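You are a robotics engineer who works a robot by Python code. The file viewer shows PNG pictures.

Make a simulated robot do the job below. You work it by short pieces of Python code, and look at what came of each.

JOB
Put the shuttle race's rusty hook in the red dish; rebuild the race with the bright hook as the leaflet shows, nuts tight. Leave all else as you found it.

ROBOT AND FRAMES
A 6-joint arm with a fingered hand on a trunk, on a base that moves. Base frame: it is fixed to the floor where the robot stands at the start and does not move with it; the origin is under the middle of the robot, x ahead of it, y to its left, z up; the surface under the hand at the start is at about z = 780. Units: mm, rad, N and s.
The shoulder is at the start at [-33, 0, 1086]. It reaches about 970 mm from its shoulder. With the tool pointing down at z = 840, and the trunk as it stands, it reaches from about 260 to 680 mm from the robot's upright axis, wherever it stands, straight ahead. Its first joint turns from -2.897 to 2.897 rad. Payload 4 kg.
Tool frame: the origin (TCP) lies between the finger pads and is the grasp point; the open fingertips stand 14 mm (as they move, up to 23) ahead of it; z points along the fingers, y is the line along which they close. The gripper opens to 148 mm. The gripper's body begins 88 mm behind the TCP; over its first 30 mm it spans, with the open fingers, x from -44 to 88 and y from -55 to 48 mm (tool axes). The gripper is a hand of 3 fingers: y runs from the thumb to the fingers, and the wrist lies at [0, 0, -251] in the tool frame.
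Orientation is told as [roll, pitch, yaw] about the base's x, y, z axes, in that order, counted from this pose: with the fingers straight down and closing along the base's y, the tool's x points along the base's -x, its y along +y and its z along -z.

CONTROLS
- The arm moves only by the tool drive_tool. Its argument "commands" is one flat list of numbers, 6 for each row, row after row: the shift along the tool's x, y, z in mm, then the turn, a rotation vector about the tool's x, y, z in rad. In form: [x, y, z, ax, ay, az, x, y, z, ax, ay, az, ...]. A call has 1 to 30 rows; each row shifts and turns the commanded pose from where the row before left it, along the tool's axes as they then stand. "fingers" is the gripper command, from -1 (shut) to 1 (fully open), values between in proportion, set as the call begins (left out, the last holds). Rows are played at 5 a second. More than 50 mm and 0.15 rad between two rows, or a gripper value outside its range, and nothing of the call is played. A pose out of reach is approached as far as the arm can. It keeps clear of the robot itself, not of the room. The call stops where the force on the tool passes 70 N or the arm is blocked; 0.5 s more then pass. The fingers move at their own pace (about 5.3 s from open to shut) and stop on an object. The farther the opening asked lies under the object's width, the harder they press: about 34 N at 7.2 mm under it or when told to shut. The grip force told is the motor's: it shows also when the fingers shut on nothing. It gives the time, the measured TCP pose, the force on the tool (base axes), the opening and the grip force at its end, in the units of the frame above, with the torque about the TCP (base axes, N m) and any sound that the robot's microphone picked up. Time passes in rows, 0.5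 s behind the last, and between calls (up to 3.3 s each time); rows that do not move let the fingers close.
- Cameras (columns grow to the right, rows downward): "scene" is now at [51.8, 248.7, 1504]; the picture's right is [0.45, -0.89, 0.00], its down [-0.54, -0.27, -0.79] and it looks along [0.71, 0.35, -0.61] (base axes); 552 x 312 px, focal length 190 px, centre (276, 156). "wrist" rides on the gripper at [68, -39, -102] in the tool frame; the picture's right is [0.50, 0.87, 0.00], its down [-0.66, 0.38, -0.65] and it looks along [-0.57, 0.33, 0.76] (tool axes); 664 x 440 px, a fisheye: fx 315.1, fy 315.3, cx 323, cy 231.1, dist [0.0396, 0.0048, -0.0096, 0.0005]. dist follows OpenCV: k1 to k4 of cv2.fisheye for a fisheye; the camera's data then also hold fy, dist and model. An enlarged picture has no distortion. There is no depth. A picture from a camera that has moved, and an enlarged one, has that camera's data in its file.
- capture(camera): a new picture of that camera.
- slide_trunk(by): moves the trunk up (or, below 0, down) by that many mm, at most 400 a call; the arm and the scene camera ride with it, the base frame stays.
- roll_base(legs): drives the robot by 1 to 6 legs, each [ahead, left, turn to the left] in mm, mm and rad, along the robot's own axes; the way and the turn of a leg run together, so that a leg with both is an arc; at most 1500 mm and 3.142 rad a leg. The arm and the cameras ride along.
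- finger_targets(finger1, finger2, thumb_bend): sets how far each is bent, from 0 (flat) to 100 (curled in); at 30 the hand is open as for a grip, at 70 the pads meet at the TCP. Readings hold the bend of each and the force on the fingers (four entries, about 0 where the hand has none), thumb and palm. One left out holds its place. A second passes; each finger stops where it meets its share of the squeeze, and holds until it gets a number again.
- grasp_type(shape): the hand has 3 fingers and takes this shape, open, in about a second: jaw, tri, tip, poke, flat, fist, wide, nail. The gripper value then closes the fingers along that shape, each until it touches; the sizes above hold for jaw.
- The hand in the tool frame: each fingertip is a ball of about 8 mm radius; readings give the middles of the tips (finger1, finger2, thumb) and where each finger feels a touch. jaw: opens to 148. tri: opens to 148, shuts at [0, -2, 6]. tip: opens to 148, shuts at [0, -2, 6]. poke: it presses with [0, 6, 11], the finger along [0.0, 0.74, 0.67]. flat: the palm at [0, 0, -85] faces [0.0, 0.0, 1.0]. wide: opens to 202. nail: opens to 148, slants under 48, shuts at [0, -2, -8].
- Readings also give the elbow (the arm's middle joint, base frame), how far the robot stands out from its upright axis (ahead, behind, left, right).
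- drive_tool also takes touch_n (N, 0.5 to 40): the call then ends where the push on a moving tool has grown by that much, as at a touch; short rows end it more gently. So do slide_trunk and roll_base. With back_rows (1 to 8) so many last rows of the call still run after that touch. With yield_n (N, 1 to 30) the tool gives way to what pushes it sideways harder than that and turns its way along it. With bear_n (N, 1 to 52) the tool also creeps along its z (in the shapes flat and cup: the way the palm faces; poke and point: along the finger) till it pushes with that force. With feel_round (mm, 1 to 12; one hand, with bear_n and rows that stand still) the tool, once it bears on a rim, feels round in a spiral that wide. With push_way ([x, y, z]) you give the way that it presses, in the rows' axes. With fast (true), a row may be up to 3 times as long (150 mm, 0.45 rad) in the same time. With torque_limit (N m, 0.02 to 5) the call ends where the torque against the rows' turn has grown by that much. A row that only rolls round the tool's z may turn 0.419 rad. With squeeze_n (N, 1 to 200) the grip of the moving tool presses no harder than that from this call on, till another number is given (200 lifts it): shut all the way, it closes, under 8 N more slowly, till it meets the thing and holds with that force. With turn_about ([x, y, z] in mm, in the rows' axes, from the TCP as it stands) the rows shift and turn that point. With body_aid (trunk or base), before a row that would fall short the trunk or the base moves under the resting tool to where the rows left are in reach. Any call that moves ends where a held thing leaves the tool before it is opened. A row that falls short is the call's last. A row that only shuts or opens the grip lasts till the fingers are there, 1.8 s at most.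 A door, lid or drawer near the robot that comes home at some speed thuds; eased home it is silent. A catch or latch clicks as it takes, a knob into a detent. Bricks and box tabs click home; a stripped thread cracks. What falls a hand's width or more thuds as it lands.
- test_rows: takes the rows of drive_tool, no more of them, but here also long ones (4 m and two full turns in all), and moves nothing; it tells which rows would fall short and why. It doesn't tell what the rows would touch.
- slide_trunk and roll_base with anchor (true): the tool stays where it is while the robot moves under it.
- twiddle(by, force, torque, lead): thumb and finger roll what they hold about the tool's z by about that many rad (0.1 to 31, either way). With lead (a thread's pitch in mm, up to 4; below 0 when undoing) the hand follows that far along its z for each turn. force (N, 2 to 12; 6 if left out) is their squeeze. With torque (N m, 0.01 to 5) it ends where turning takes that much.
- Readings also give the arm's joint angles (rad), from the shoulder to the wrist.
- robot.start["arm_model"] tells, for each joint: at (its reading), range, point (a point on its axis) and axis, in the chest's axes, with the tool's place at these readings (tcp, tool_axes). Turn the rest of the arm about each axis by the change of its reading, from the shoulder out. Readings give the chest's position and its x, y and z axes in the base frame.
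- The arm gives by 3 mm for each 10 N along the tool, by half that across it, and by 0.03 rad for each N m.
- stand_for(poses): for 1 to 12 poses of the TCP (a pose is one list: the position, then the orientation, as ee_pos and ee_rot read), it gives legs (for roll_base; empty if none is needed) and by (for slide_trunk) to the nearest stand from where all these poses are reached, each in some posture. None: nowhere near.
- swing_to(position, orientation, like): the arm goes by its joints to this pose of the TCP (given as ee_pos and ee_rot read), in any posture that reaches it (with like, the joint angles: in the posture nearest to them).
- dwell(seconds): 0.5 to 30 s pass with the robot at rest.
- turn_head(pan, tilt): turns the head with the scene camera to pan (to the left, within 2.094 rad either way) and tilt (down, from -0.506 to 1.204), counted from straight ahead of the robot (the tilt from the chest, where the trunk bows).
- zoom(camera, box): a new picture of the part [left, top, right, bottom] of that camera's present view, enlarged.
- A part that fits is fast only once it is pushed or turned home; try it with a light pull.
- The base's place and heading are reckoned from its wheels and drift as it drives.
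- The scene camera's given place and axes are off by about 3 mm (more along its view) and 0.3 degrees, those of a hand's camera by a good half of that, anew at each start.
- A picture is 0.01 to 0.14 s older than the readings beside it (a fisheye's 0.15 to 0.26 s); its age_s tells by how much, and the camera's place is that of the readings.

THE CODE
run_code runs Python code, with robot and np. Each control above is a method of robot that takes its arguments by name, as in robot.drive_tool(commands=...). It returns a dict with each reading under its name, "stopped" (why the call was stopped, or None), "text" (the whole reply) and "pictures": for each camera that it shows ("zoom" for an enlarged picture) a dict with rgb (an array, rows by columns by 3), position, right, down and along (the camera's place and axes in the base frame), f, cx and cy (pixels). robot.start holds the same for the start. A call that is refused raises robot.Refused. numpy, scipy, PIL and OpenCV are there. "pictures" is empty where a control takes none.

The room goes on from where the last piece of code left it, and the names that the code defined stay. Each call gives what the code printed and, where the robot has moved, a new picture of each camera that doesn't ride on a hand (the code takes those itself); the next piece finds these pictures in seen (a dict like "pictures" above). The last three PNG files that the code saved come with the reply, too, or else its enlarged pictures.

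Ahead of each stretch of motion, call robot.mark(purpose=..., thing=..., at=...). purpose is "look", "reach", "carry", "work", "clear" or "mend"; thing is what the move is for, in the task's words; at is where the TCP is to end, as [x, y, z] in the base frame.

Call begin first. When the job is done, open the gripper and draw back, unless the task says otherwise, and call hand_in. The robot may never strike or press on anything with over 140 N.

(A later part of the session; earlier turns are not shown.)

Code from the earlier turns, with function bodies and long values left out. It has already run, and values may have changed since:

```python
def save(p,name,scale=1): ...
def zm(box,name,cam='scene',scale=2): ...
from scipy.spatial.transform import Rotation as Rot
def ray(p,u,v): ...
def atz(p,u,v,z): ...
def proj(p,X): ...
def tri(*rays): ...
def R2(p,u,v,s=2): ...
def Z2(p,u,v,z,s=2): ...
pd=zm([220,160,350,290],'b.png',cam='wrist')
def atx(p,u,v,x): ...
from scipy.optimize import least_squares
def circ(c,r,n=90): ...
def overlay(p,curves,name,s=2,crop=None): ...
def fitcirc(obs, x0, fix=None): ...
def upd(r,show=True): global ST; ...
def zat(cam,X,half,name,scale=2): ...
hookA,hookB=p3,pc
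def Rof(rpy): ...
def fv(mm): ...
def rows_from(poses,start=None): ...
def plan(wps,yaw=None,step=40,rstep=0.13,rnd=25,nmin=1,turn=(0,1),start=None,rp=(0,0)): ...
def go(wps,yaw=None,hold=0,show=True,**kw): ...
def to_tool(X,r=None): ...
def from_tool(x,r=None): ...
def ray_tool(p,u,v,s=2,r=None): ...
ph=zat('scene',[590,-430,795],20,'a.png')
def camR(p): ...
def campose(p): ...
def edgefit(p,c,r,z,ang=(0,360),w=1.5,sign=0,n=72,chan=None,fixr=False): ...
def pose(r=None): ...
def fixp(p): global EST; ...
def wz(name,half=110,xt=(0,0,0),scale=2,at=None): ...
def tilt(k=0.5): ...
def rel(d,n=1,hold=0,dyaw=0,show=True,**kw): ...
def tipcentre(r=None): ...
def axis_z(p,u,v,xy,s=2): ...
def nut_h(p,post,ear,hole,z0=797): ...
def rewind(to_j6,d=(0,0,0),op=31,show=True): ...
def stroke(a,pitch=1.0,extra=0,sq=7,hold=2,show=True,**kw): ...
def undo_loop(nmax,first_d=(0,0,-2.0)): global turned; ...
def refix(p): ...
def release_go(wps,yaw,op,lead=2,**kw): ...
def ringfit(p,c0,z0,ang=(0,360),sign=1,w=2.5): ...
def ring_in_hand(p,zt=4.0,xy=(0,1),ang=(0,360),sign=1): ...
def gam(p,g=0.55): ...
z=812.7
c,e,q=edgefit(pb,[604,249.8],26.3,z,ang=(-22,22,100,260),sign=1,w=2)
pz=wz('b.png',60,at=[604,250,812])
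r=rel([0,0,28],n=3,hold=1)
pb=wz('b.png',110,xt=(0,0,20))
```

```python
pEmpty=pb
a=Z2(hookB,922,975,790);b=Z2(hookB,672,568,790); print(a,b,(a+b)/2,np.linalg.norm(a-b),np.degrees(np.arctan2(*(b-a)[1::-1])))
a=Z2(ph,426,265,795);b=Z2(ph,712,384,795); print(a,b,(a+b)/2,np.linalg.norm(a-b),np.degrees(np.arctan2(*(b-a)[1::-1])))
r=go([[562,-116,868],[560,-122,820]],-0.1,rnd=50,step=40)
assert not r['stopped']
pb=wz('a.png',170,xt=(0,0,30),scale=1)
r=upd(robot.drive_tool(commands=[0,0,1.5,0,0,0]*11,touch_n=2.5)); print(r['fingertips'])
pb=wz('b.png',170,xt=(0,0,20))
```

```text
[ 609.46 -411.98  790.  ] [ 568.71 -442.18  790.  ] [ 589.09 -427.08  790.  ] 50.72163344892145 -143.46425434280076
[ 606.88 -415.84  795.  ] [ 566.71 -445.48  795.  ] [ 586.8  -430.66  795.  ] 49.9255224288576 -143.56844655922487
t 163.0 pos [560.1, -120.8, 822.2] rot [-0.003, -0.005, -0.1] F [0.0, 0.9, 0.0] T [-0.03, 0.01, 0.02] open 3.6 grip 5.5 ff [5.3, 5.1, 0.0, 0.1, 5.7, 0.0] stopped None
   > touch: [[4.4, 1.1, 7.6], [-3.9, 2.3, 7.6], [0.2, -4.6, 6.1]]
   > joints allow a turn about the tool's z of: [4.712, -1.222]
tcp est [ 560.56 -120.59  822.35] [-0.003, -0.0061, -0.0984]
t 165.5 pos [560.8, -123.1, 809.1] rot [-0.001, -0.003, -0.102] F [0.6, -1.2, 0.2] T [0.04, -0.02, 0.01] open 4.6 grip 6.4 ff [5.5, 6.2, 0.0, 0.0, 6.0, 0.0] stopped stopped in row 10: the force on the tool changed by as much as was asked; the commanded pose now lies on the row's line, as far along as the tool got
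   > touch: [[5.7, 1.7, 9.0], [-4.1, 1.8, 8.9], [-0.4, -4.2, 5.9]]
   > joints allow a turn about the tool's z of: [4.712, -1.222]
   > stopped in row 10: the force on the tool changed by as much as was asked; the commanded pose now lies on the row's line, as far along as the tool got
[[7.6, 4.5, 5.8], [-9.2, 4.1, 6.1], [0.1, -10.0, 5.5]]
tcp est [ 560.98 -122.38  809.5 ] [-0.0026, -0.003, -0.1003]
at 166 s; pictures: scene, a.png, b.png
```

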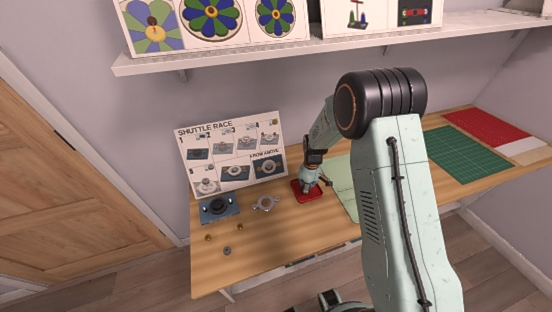

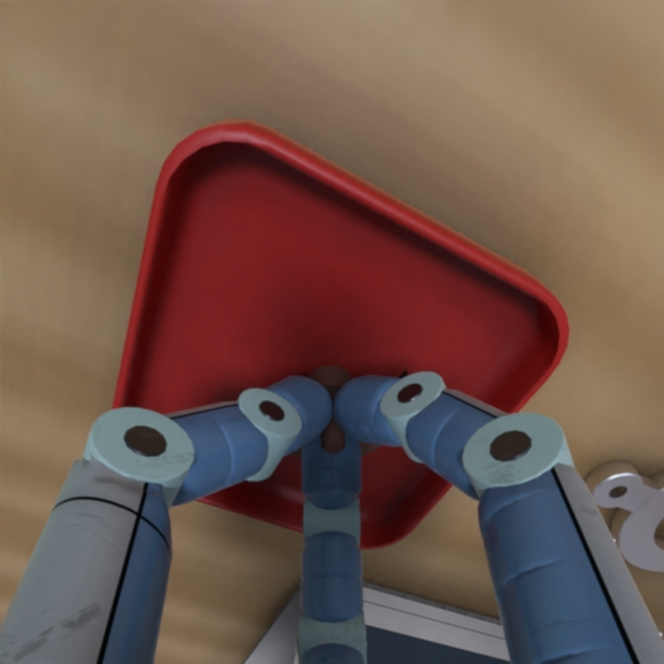

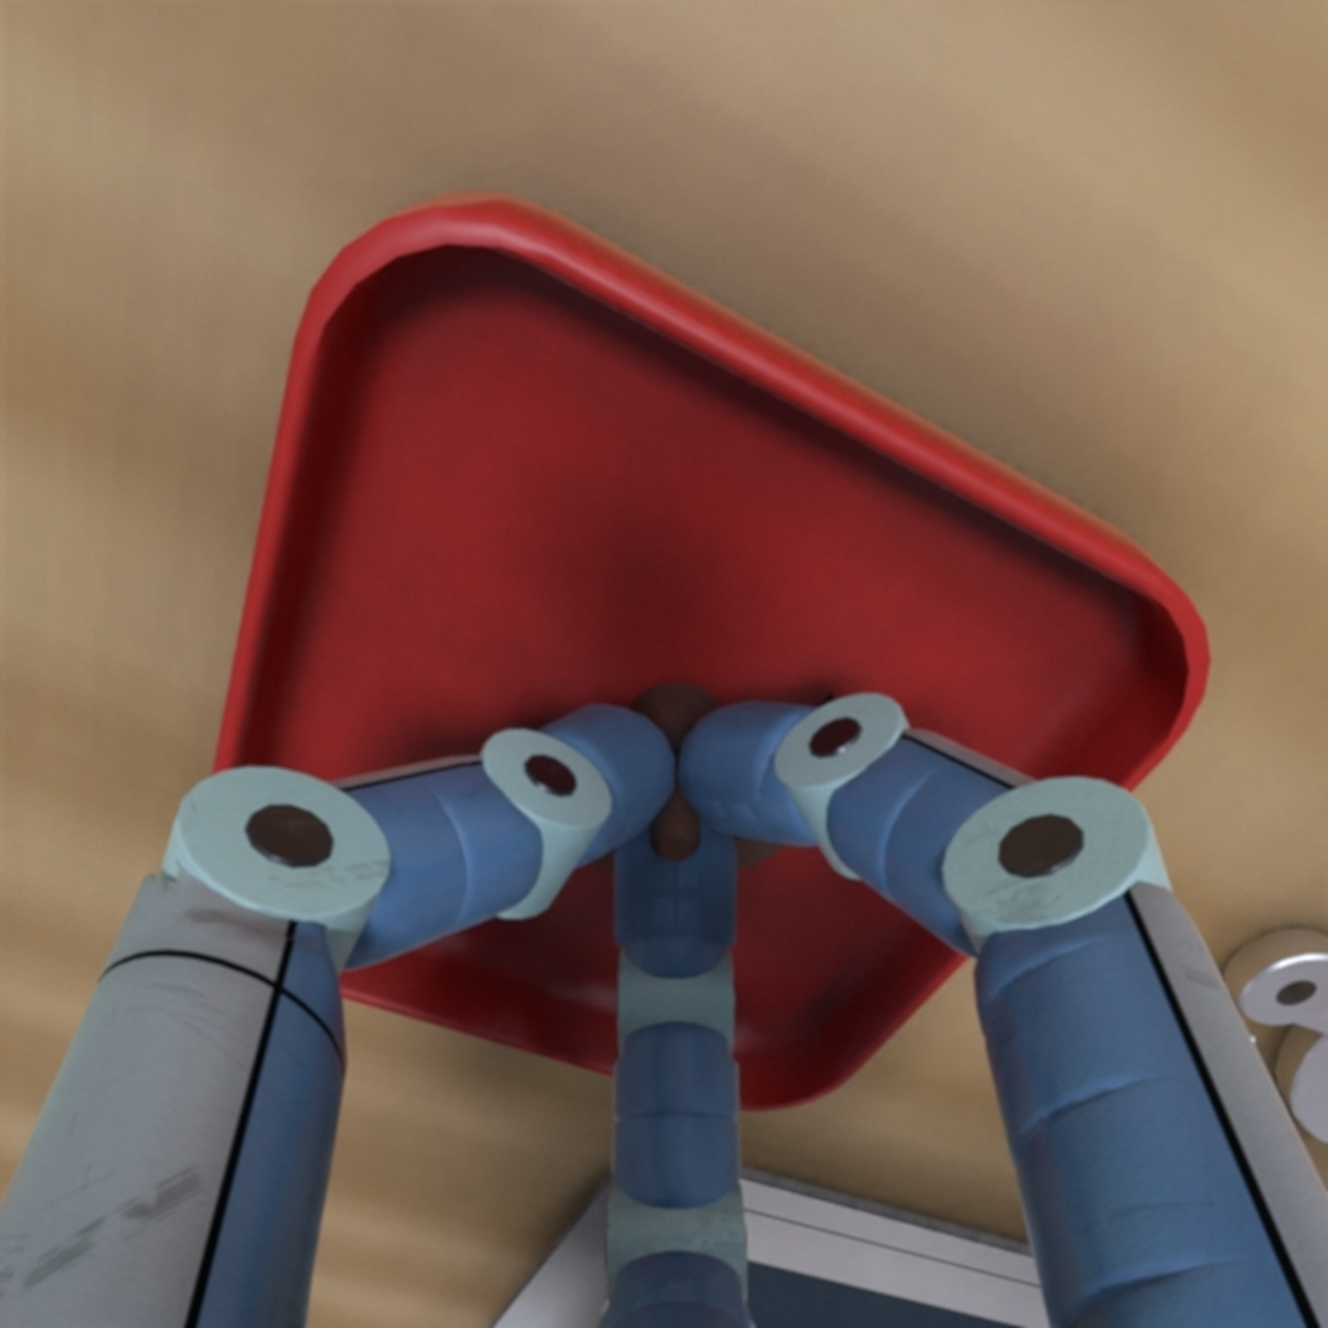

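```python
robot.mark(purpose='clear',thing='rusty hook',at=[561,-122,812])
r=upd(robot.drive_tool(commands=[0]*6,fingers=fv(24)))
robot.mark(purpose='reach',thing='bright hook',at=[588,-428,811])
p0=pose()[0]
wps=[[p0[0],p0[1],862],[588,-428,862],[588,-428,838]]
print(robot.test_rows(commands=rows_from(plan(wps,-0.24,rnd=28,step=40)))['text'])
r=go(wps,-0.24,rnd=28,step=40,hold=1); print(r['joint angles'])
pb=wz('a.png',100,xt=(0,0,30))
pa=zat('scene',[565,-122,790],26,'c.png')
```

```text
t 166.7 pos [560.8, -123.2, 808.8] rot [-0.001, -0.003, -0.102] F [0.8, -0.4, -0.5] T [0.04, 0.0, 0.01] open 24.6 grip 0.0 ff [0.0, 0.0, 0.0, 0.0, 0.0, 0.0] stopped None
   > mean force: [0.1, -0.17, 0.2]
   > joints allow a turn about the tool's z of: [4.712, -1.222]
every row is in reach
fingertips at the last pose, as now bent (base frame): [[572.0, -413.0, 833.0], [607.0, -421.0, 833.0], [583.0, -446.0, 833.0]]
t 169.7 pos [588.1, -426.9, 839.3] rot [-0.001, -0.002, -0.237] F [0.2, 0.1, -0.1] T [0.0, -0.01, 0.02] open 24.6 grip 0.1 ff [0.0, 0.1, 0.0, 0.0, 0.1, 0.1] stopped None
   > joints allow a turn about the tool's z of: [5.061, -0.873]
[0.679, 0.908, 0.0, 1.105, 0.12, 1.002, -2.073]
tcp est [ 588.69 -427.18  838.81] [-0.0009, -0.0022, -0.2359]
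at 170 s; pictures: scene, a.png, c.png
```

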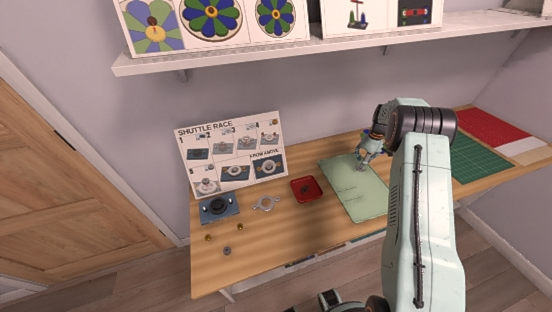

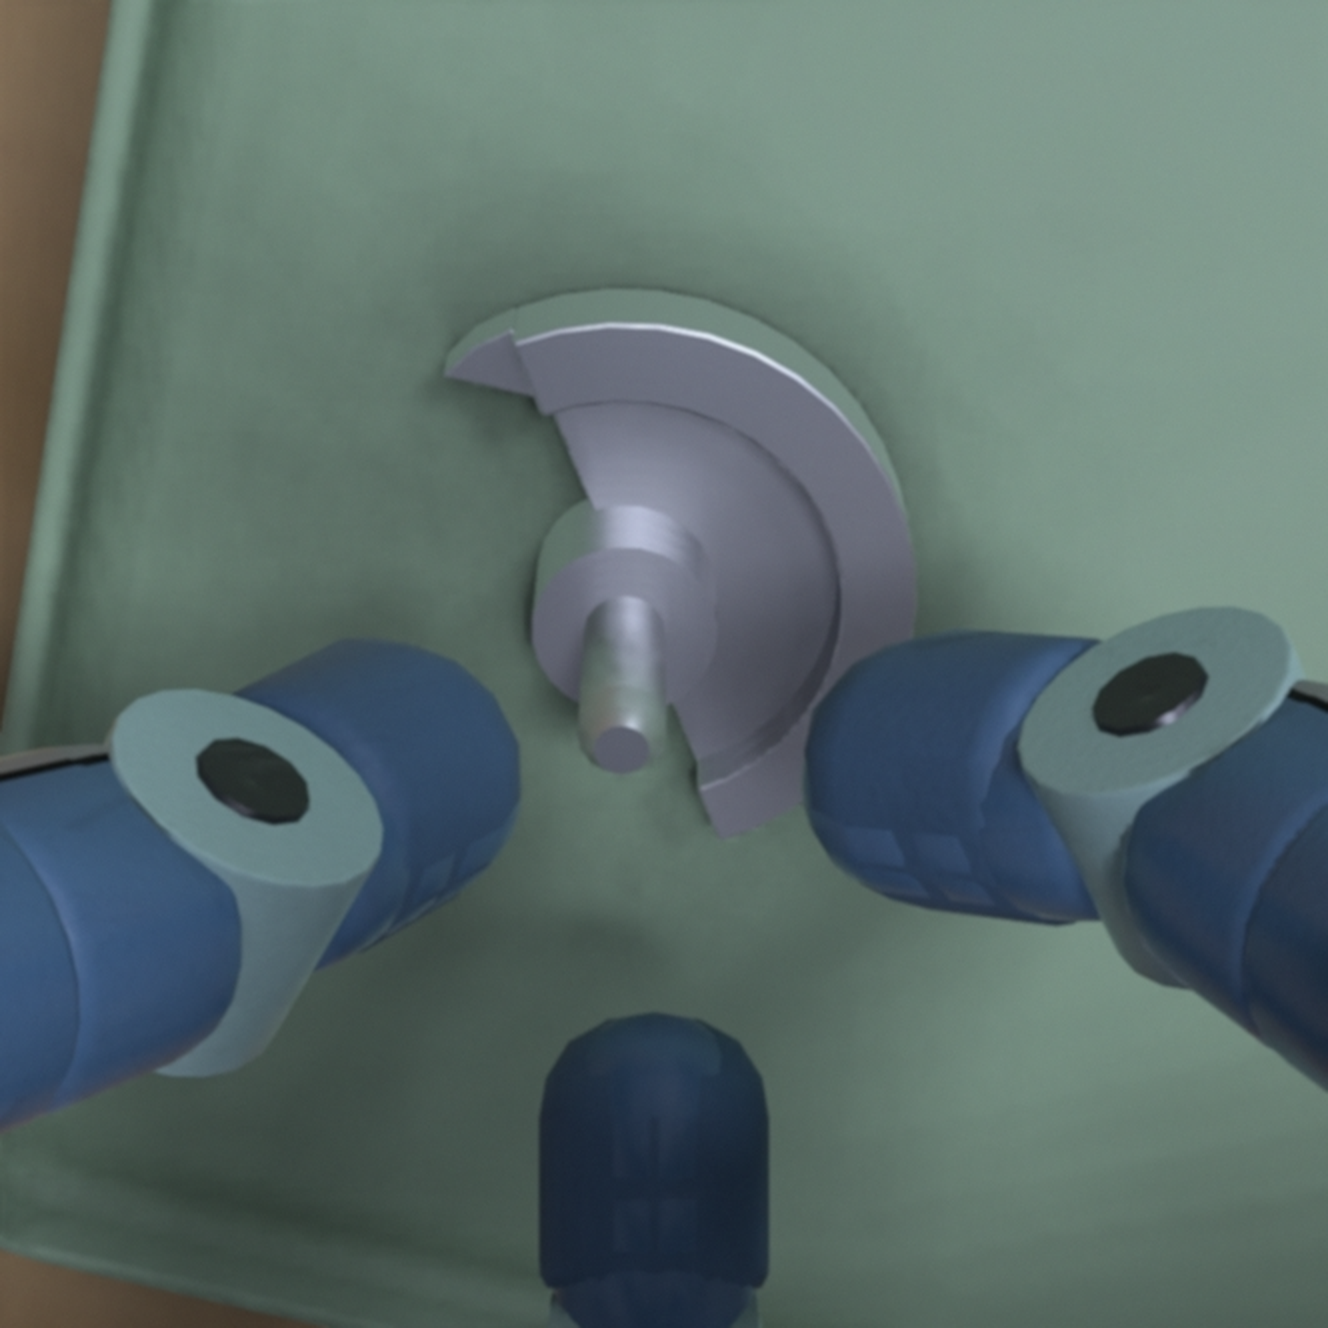

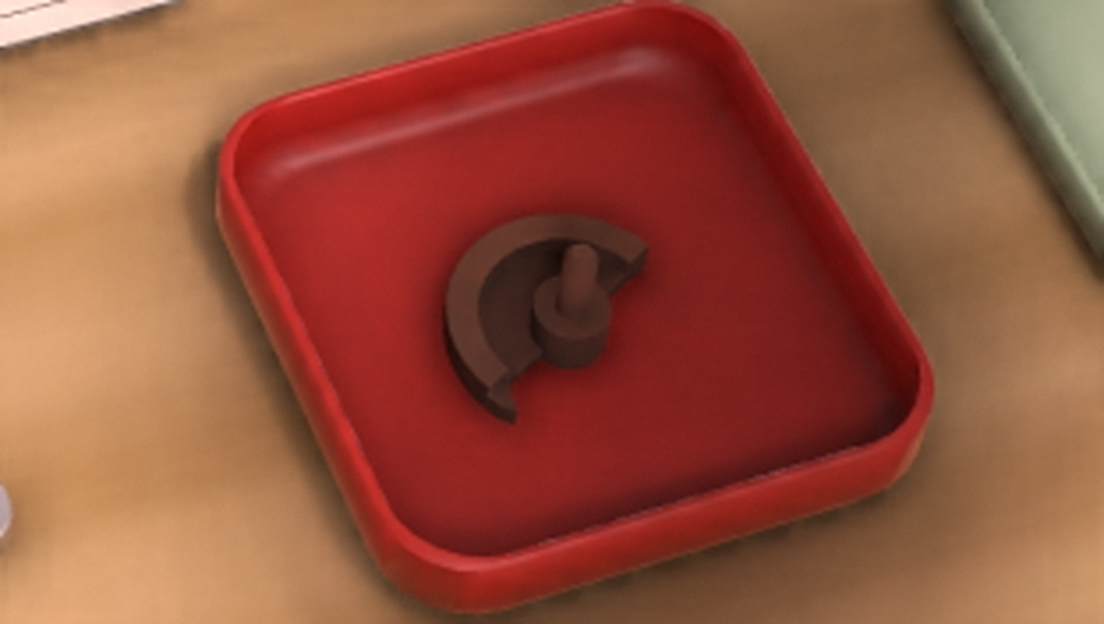

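```python
pHookNew=pb
inner=[(560,409),(625,401),(700,414),(780,465),(830,540),(841,600),(800,722),(740,772)]
outer=[(560,331),(640,324),(740,346),(820,398),(917,580),(760,826)]
for z in (790,791.5,793):
    a=Z2(pb,722,837,z);b=Z2(pb,517,345,z)
    print(z,fitcirc([(pb,inner,2)],[588,-428,z,18],{2:z}),fitcirc([(pb,outer,2)],[588,-428,z,25],{2:z}),(a+b)/2,np.linalg.norm(a-b),np.degrees(np.arctan2(*(b-a)[1::-1])))
    print('    hub',fitcirc([(pb,[(532,630),(625,548),(717,630),(570,695),(680,696)],2)],[588,-428,z,8],{2:z+2.3})[0],'tip',Z2(pb,622,749,z+21.2))
pa=zat('scene',[588,-428,800],20,'c.png')
pz=wz('b.png',100,xt=(0,0,30))
print(pb['cx'],pb['cy'],pb['f'],pz['cx'],pz['cy'],pz['f'])
```

```text
790 (array([ 590.09, -430.06,  790.  ,   19.77]), 0.05) (array([ 589.93, -429.72,  790.  ,   26.02]), 0.11) [ 589.57 -429.45  790.  ] 51.381583246571445 -143.17133729450512
    hub [ 590.25 -429.64  792.3     8.15] tip [ 590.55 -429.53  811.2 ]
791.5 (array([ 589.32, -430.26,  791.5 ,   19.58]), 0.05) (array([ 589.16, -429.92,  791.5 ,   25.76]), 0.11) [ 588.81 -429.65  791.5 ] 50.87715339786086 -143.17133729450524
    hub [ 589.47 -429.85  793.8     8.07] tip [ 589.65 -429.77  812.7 ]
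793 (array([ 588.55, -430.46,  793.  ,   19.39]), 0.05) (array([ 588.39, -430.12,  793.  ,   25.5 ]), 0.11) [ 588.04 -429.86  793.  ] 50.372723549150244 -143.17133729450518
    hub [ 588.68 -430.05  795.3     7.99] tip [ 588.75 -430.01  814.2 ]
tcp est [ 588.69 -427.18  838.81] [-0.0009, -0.0022, -0.2359]
324.7 524.7 938.2 327.8 523.5 938.9
at 170 s; pictures: c.png, b.png
```

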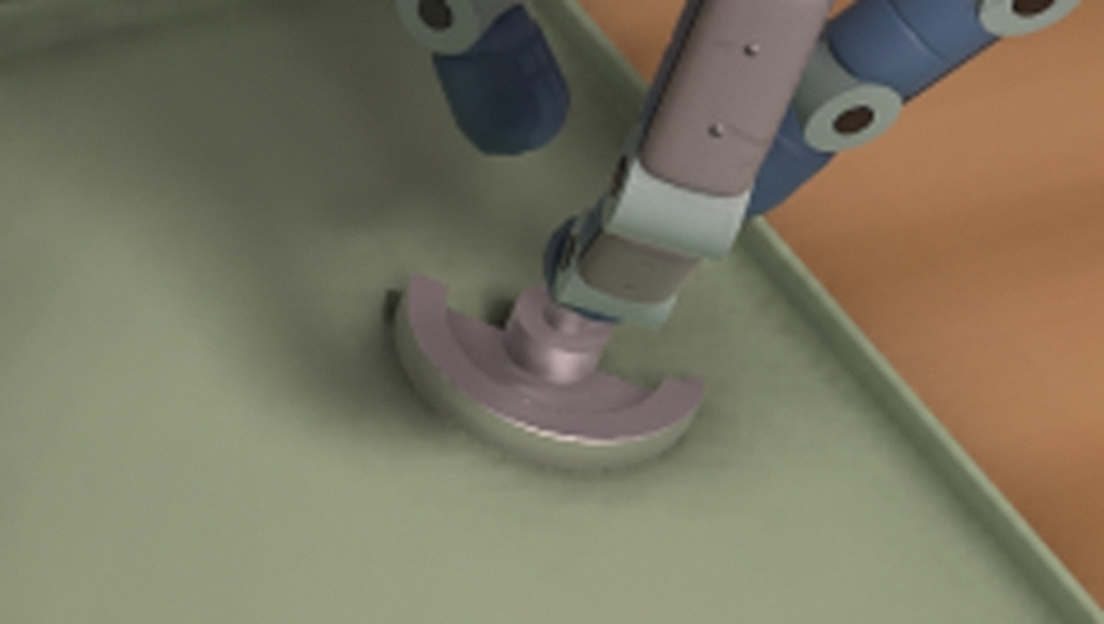

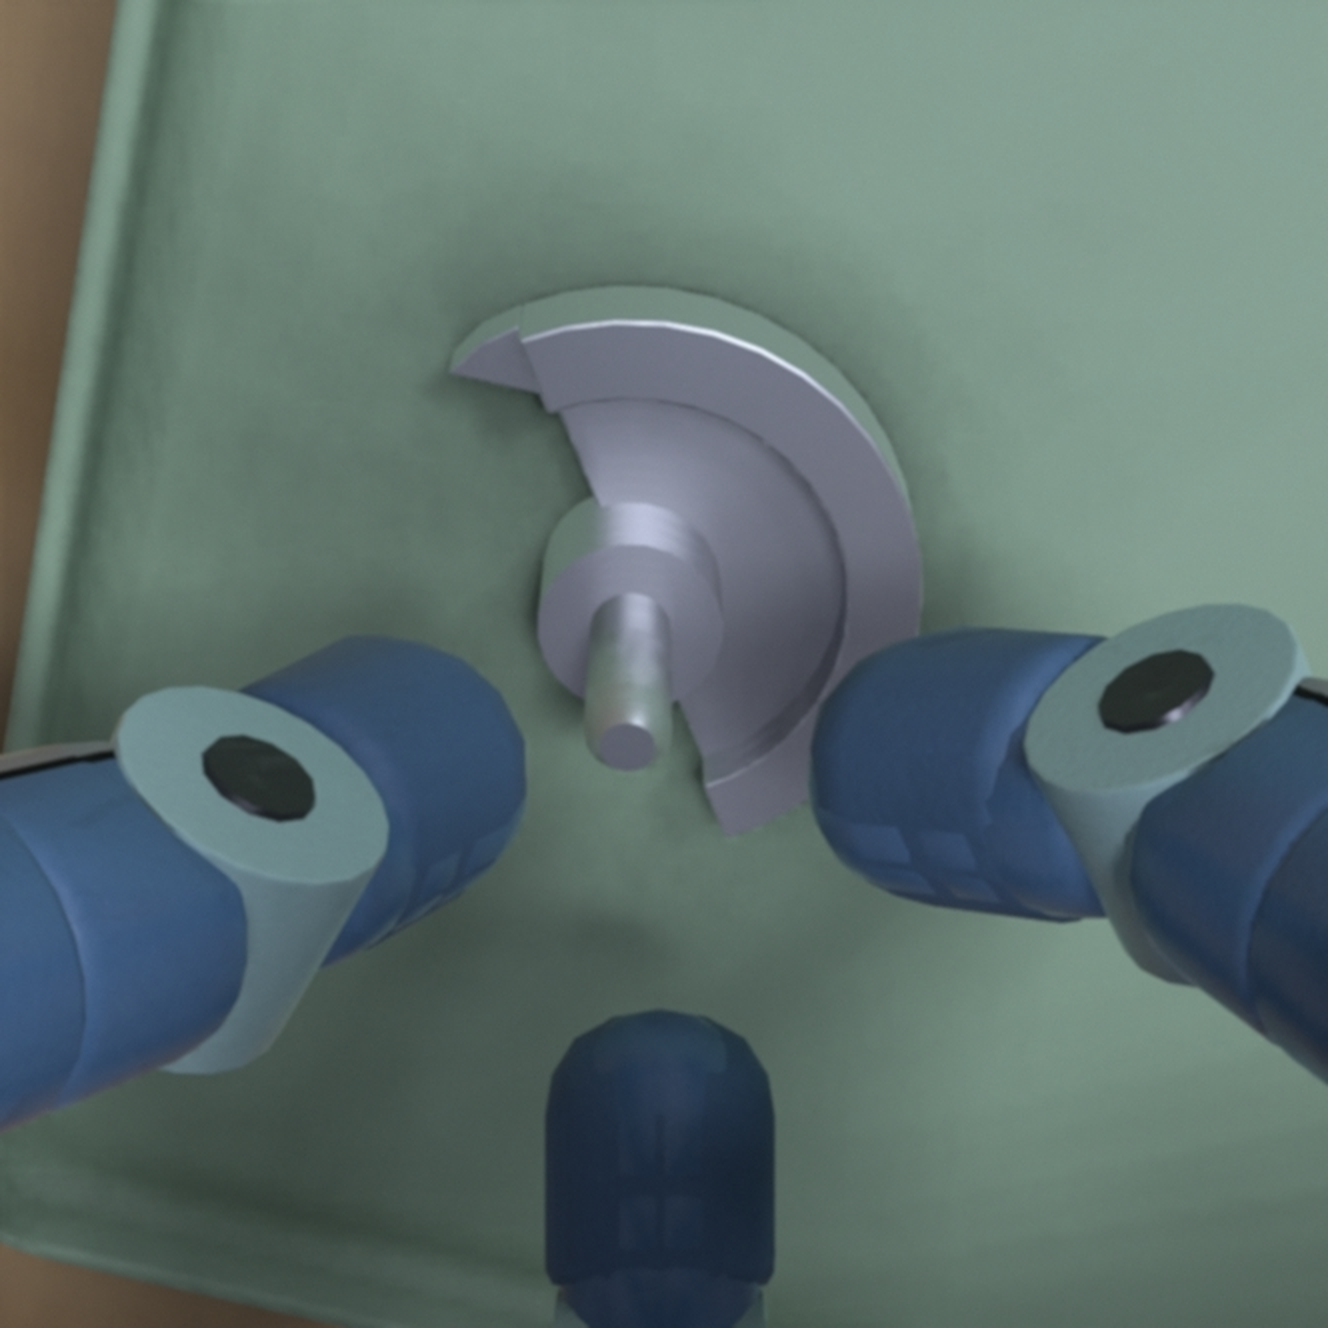

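```python
r=go([[588.6,-430.1,811.5]],-0.236,step=10,rp=tilt(0.5),hold=1)
pb=wz('a.png',90,xt=(0,0,15),scale=1)
r=upd(robot.drive_tool(commands=[0]*18,fingers=-1,squeeze_n=9)); print(r['fingertips'],tipcentre())
pb=wz('b.png',90,xt=(0,0,15)); pHookGripNew=pb
assert min(r['finger forces'][0],r['finger forces'][1],r['finger forces'][4])>2
robot.mark(purpose='carry',thing='bright hook',at=[603.5,250,830])
r=rel([0,0,20],n=3,hold=1)
pb=wz('c.png',90,xt=(0,0,15)); pHookAir=pb
```

```text
t 170.8 pos [587.1, -429.9, 810.6] rot [-0.001, -0.002, -0.237] F [0.1, 0.7, 0.3] T [0.0, -0.01, -0.02] open 24.6 grip 0.2 ff [0.1, 0.1, 0.1, 0.0, 0.1, 0.0] stopped None
   > joints allow a turn about the tool's z of: [5.061, -0.873]
tcp est [ 587.24 -429.14  811.18] [-0.0, -0.0038, -0.2366]
t 172.6 pos [587.0, -429.8, 810.6] rot [-0.001, -0.002, -0.237] F [-0.6, 0.3, 0.3] T [0.02, 0.03, 0.0] open 3.3 grip 8.1 ff [6.8, 7.4, 0.1, 0.0, 6.9, 0.0] stopped None
   > mean force: [-0.09, -0.08, 0.19]
   > touch: [[1.4, 1.8, 6.4], [-3.5, 3.1, 5.7], [-0.6, -3.2, 5.0]]
   > joints allow a turn about the tool's z of: [5.061, -0.873]
[[6.6, 4.1, 6.5], [-9.1, 5.1, 5.7], [0.6, -7.9, 5.6]] [-1.5   0.65  8.81]
tcp est [ 587.16 -429.07  811.19] [-0.0003, -0.0042, -0.2369]
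t 173.7 pos [586.4, -429.1, 832.7] rot [-0.001, -0.004, -0.237] F [0.1, 1.4, -0.2] T [0.0, 0.02, -0.03] open 3.6 grip 9.2 ff [7.5, 8.7, 0.1, 0.0, 8.3, 0.0] stopped None
   > touch: [[2.6, 1.7, 6.3], [-4.1, 2.7, 6.5], [-0.7, -3.0, 5.4]]
   > joints allow a turn about the tool's z of: [5.061, -0.873]
tcp est [ 586.47 -429.47  832.5 ] [-0.0001, -0.0031, -0.2377]
at 174 s; pictures: scene, a.png, b.png, c.png
```

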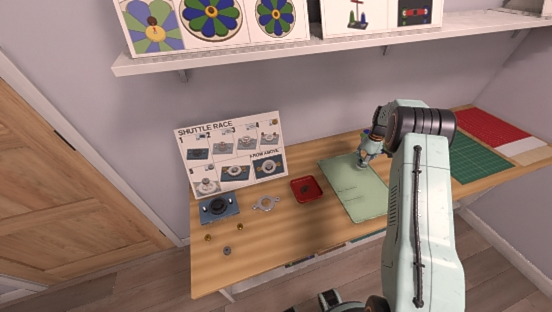

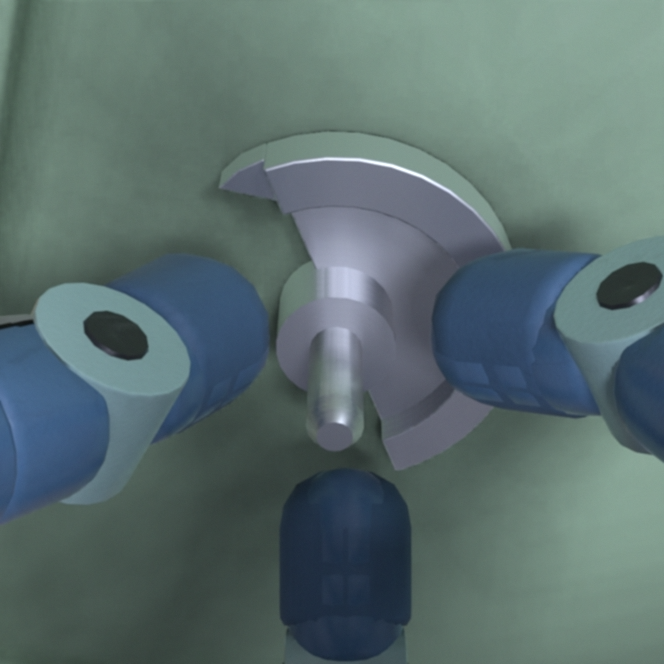

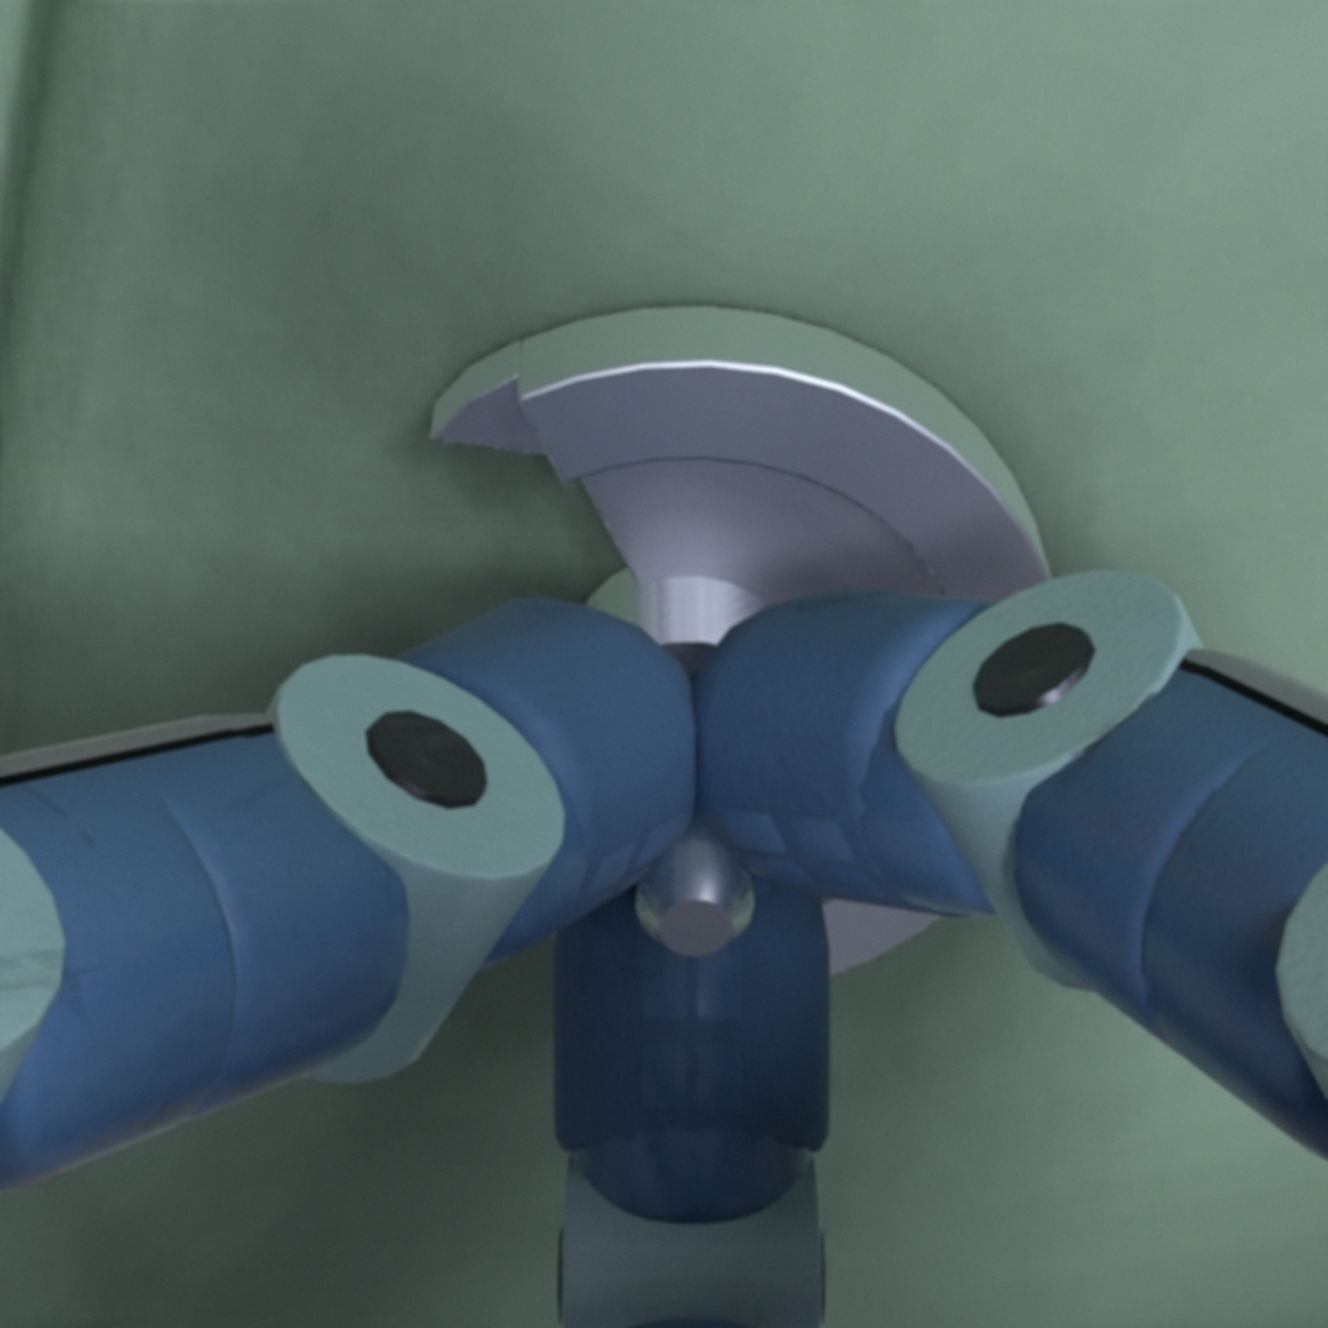

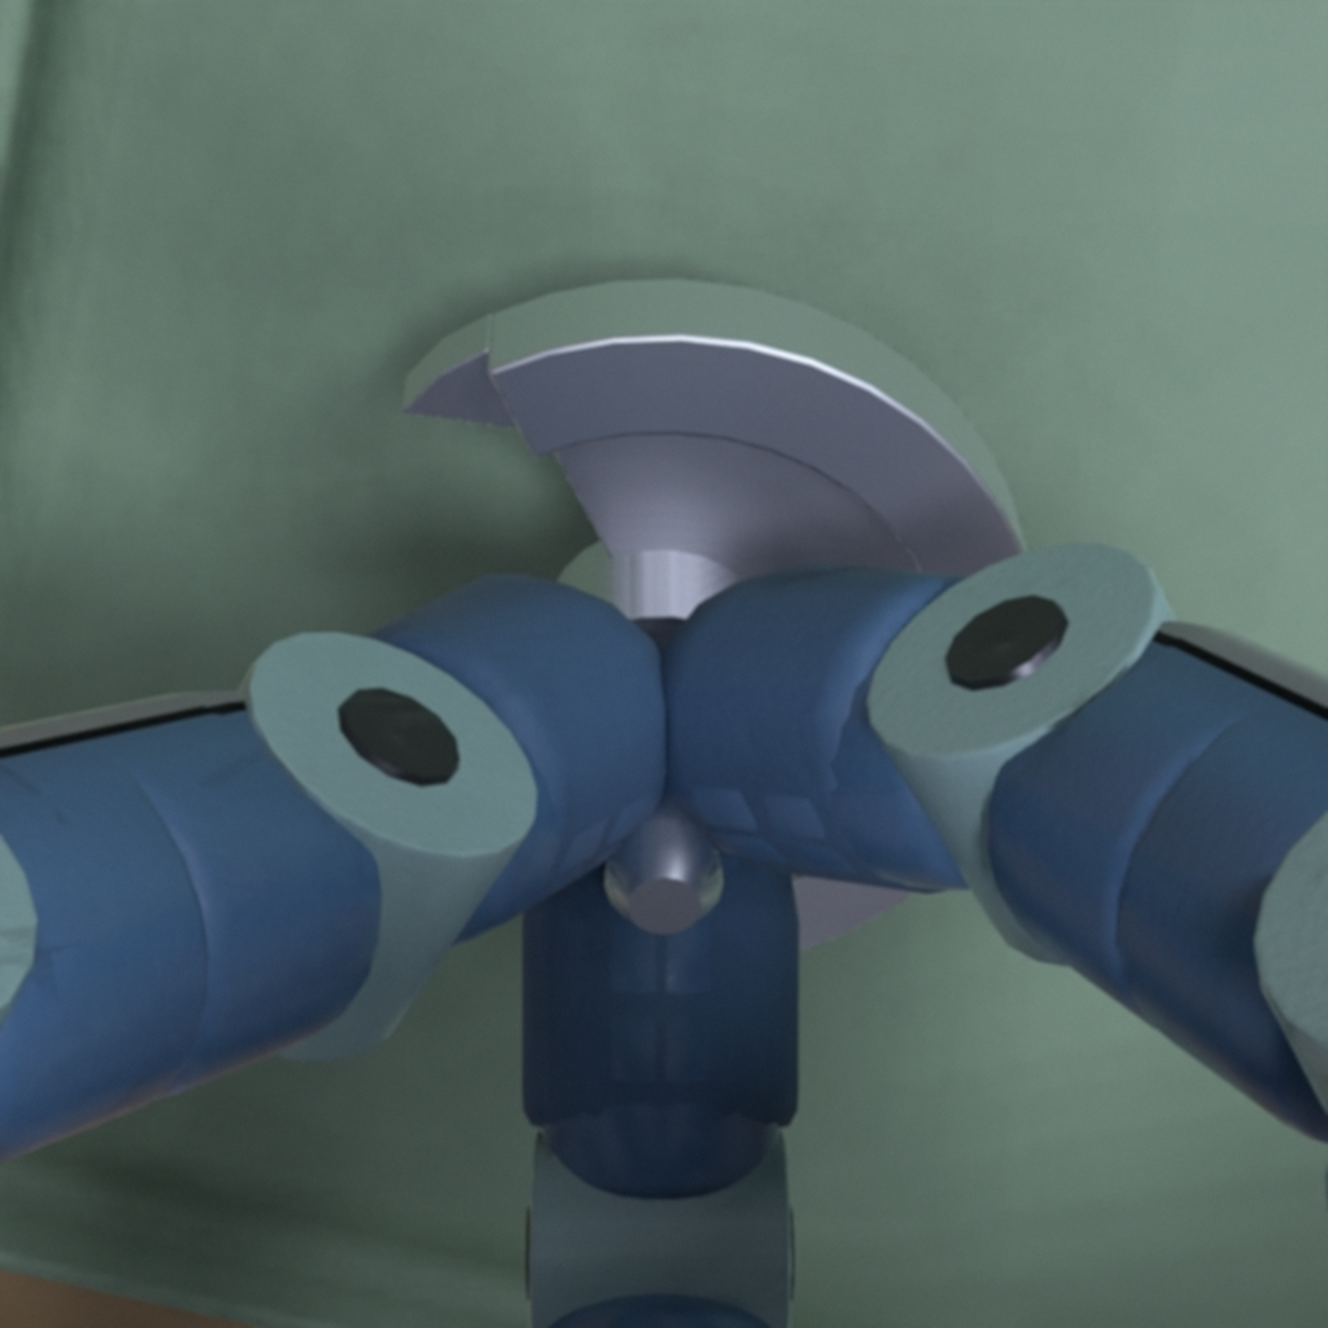

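```python
yawH=-2.437
tgt=np.array([603.3,250,846])-Rof([0,0,yawH])@np.array([-0.9,0.6,0])
wps=[[586,-400,874],[tgt[0],tgt[1],876],tgt]
rows=rows_from(plan(wps,yawH,rnd=22,step=45,rstep=0.145,turn=(0,0.95))); print(len(rows)/6,robot.test_rows(commands=rows)['text'])
r=go(wps,yawH,rnd=22,step=45,rstep=0.145,turn=(0,0.95),hold=1)
pb=wz('a.png',110,xt=(0,0,28))
pa=zat('scene',[604,248,820],26,'c.png')
```

```text
22.0 every row is in reach
fingertips at the last pose, as now bent (base frame): [[613.0, 252.0, 839.0], [602.0, 241.0, 839.0], [600.0, 257.0, 840.0]]
t 178.5 pos [604.7, 250.2, 845.3] rot [-0.002, -0.006, -2.437] F [0.1, 0.0, -0.4] T [-0.01, 0.0, -0.01] open 3.4 grip 9.7 ff [7.3, 8.8, 0.0, 0.0, 8.1, 0.1] stopped None
   > touch: [[2.4, 1.7, 6.1], [-4.1, 3.2, 5.3], [-1.3, -3.9, 4.9]]
   > joints allow a turn about the tool's z of: [1.571, -4.363]
tcp est [604.58 249.81 844.83] [-0.002, -0.0065, -2.4346]
at 179 s; pictures: scene, a.png, c.png
```

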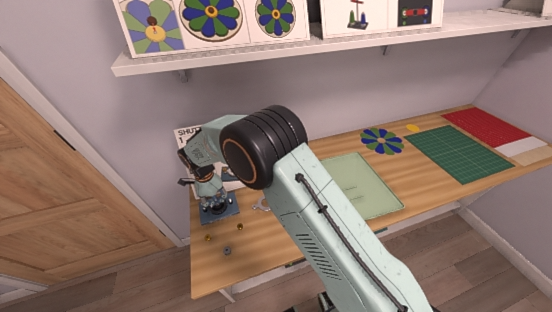

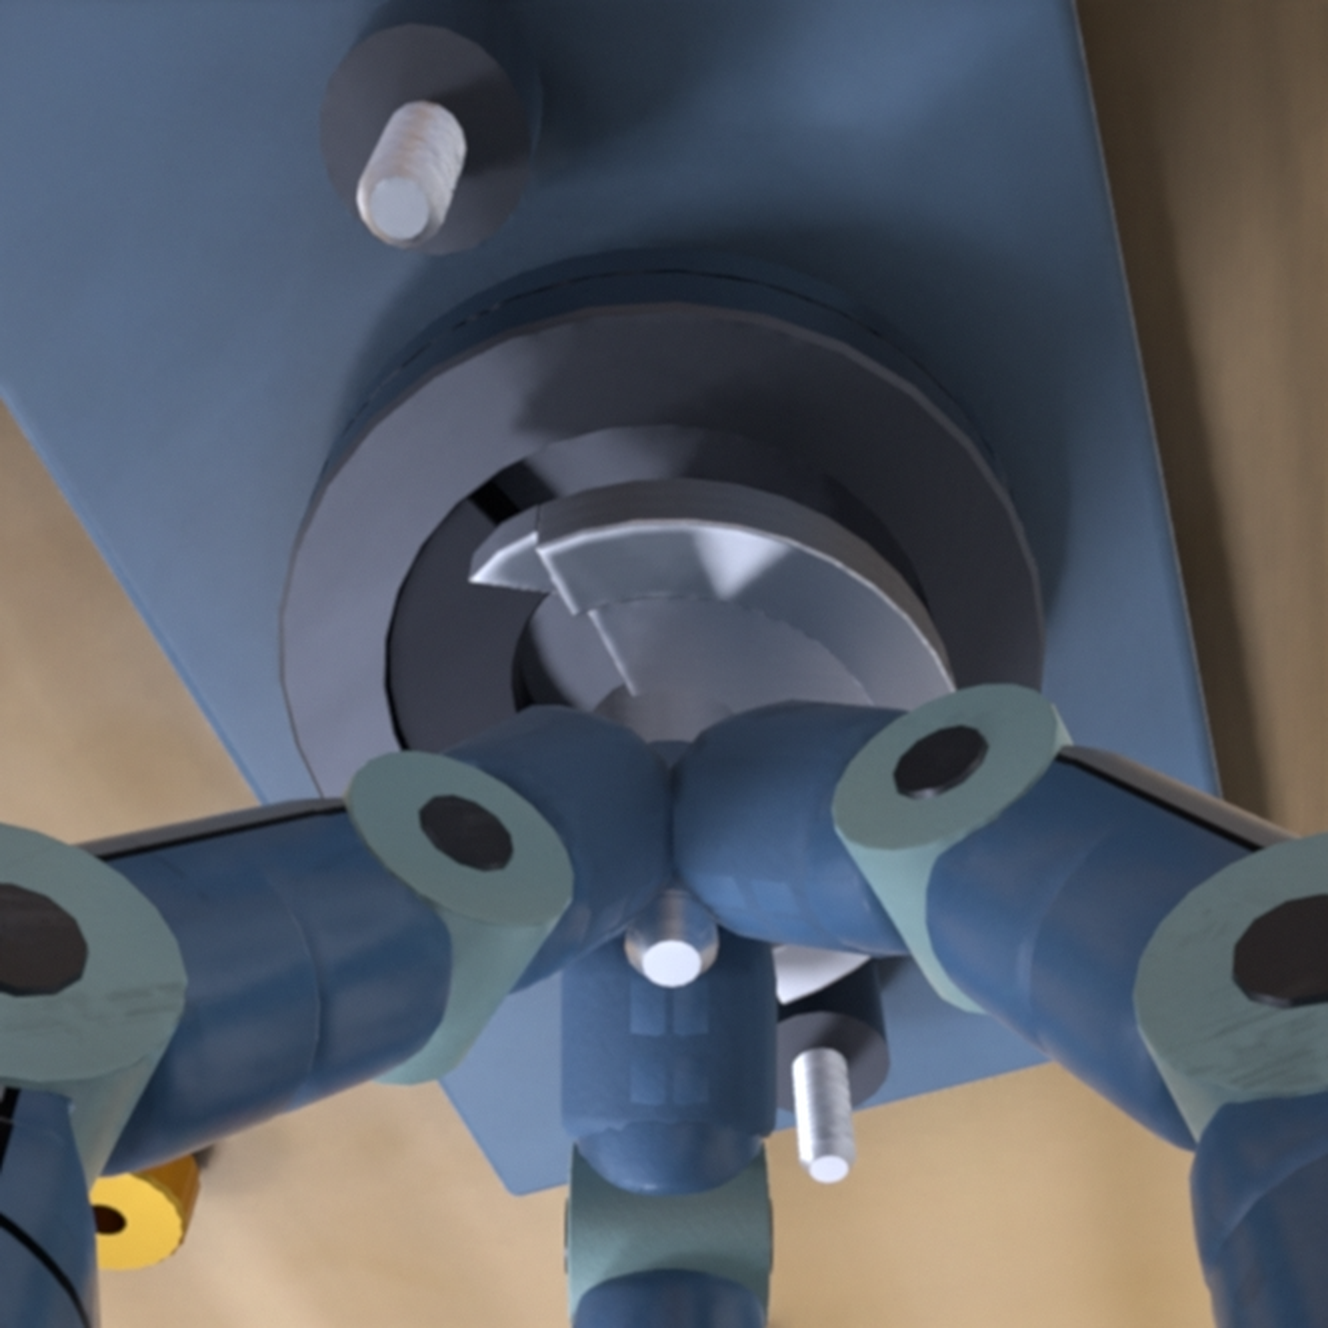

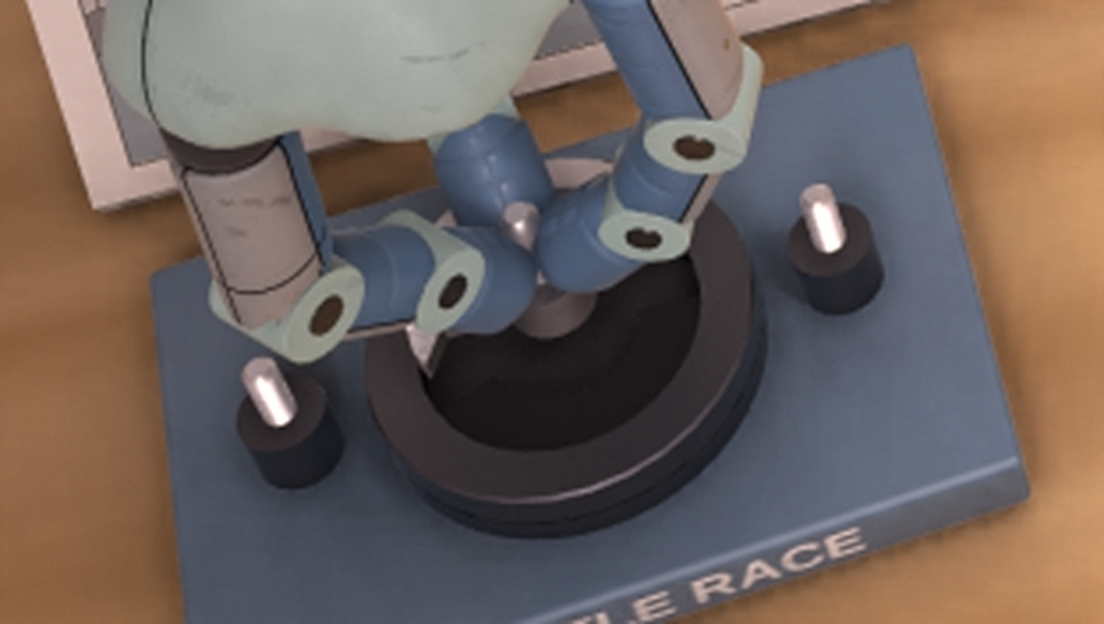

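```python
pz=wz('b.png',110,xt=(0,0,28)); print(pz['cx']-pb['cx'],pz['cy']-pb['cy'],pz['f'],pb['f'])
def two_pts(p,a,b,L,z0):
    A=Z2(p,*a,z0);B=Z2(p,*b,z0); o=p['position']; k=L/np.linalg.norm(A-B); A=o+(A-o)*k;B=o+(B-o)*k
    return (A+B)/2,float(np.degrees(np.arctan2(*(B-A)[1::-1])))
print('ref studs',two_pts(pEmpty,(123,629),(1217,627),102,829))
m,_=two_pts(pEmpty,(123,629),(1217,627),102,829)
for dz in (15,16,17,18): print(dz,edgefit(pEmpty,m[:2],26.1,m[2]-dz,ang=(50,310),sign=1,w=1.5)[:2])
m,ang=two_pts(pb,(829,1168),(400,208),102,829); print('studs',m,ang)
for dz in (16,17): print(dz,edgefit(pb,m[:2],26.1,m[2]-dz,ang=(103,172),sign=1,w=1.5,fixr=True)[:2],fitcirc([(pb,[(279,650),(1046,625),(660,302),(320,485),(1000,470)],2)],[604,250,812,36],{2:m[2]-dz}))
print('hook ends',two_pts(pb,(783,1003),(540,549),50.3,827))
# hook pose by PnP-like fit
pN=pHookNew; cN=np.array([588.5,-430.1,793]); aN=np.radians(-143.17)
def loc(X): 
    d=X-cN; return np.array([d[0]*np.cos(aN)+d[1]*np.sin(aN),-d[0]*np.sin(aN)+d[1]*np.cos(aN),d[2]])
M=np.array([loc(Z2(pN,722,837,793)),loc(Z2(pN,517,345,793)),loc(Z2(pN,544,415,793)),loc(Z2(pN,622,749,814.4)),loc(Z2(pN,445,376,790.5))]); print(M)
U=(np.array([(783,1003),(540,549),(576,615),(671,962),(469,581)])+.5)/2-.5
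def hk(x,tilt=True):
    Rm=Rot.from_euler('xyz',[x[4]*tilt,x[5]*tilt,x[3]]).as_matrix(); return x[:3]+M@Rm.T
for t in (False,True):
    s=least_squares(lambda x:(proj(pb,hk(x,t))-U).ravel(),[604,250,827,1.58,0,0]); print(s.x[:3],np.degrees(s.x[3:]),np.abs(s.fun).max())
print(pb['tcp'])
```

```text
tcp est [604.58 249.81 844.83] [-0.002, -0.0065, -2.4346]
0.0 -0.5 839.7 839.7
ref studs (array([602.62, 249.16, 832.56]), 90.93282002285234)
15 (array([602.14, 249.18,  25.89]), 0.05)
16 (array([602.63, 249.17,  26.04]), 0.04)
17 (array([603.21, 249.18,  26.24]), 0.05)
18 (array([603.72, 249.19,  26.4 ]), 0.04)
studs [603.24 248.52 825.79] 90.95283896283537
16 (array([603.3 , 248.56,  26.1 ]), 0.02) (array([603.55, 248.88, 809.79,  35.91]), 0.16)
17 (array([602.93, 248.13,  26.1 ]), 0.05) (array([603.35, 248.33, 808.79,  36.17]), 0.16)
hook ends (array([604.87, 249.48, 829.35]), 94.75573960911537)
[[-24.96  -0.47   0.  ]
 [ 25.41  -0.47   0.  ]
 [ 19.38  -0.3    0.  ]
 [ -0.14   0.03  21.4 ]
 [ 24.32   6.55  -2.5 ]]
[604.34 248.86 828.66] [94.8  0.   0. ] 1.078146106793156
[604.29 248.77 828.59] [94.82  0.38  0.4 ] 1.1794326166008204
[604.58 249.81 844.83]
at 179 s; pictures: b.png
```

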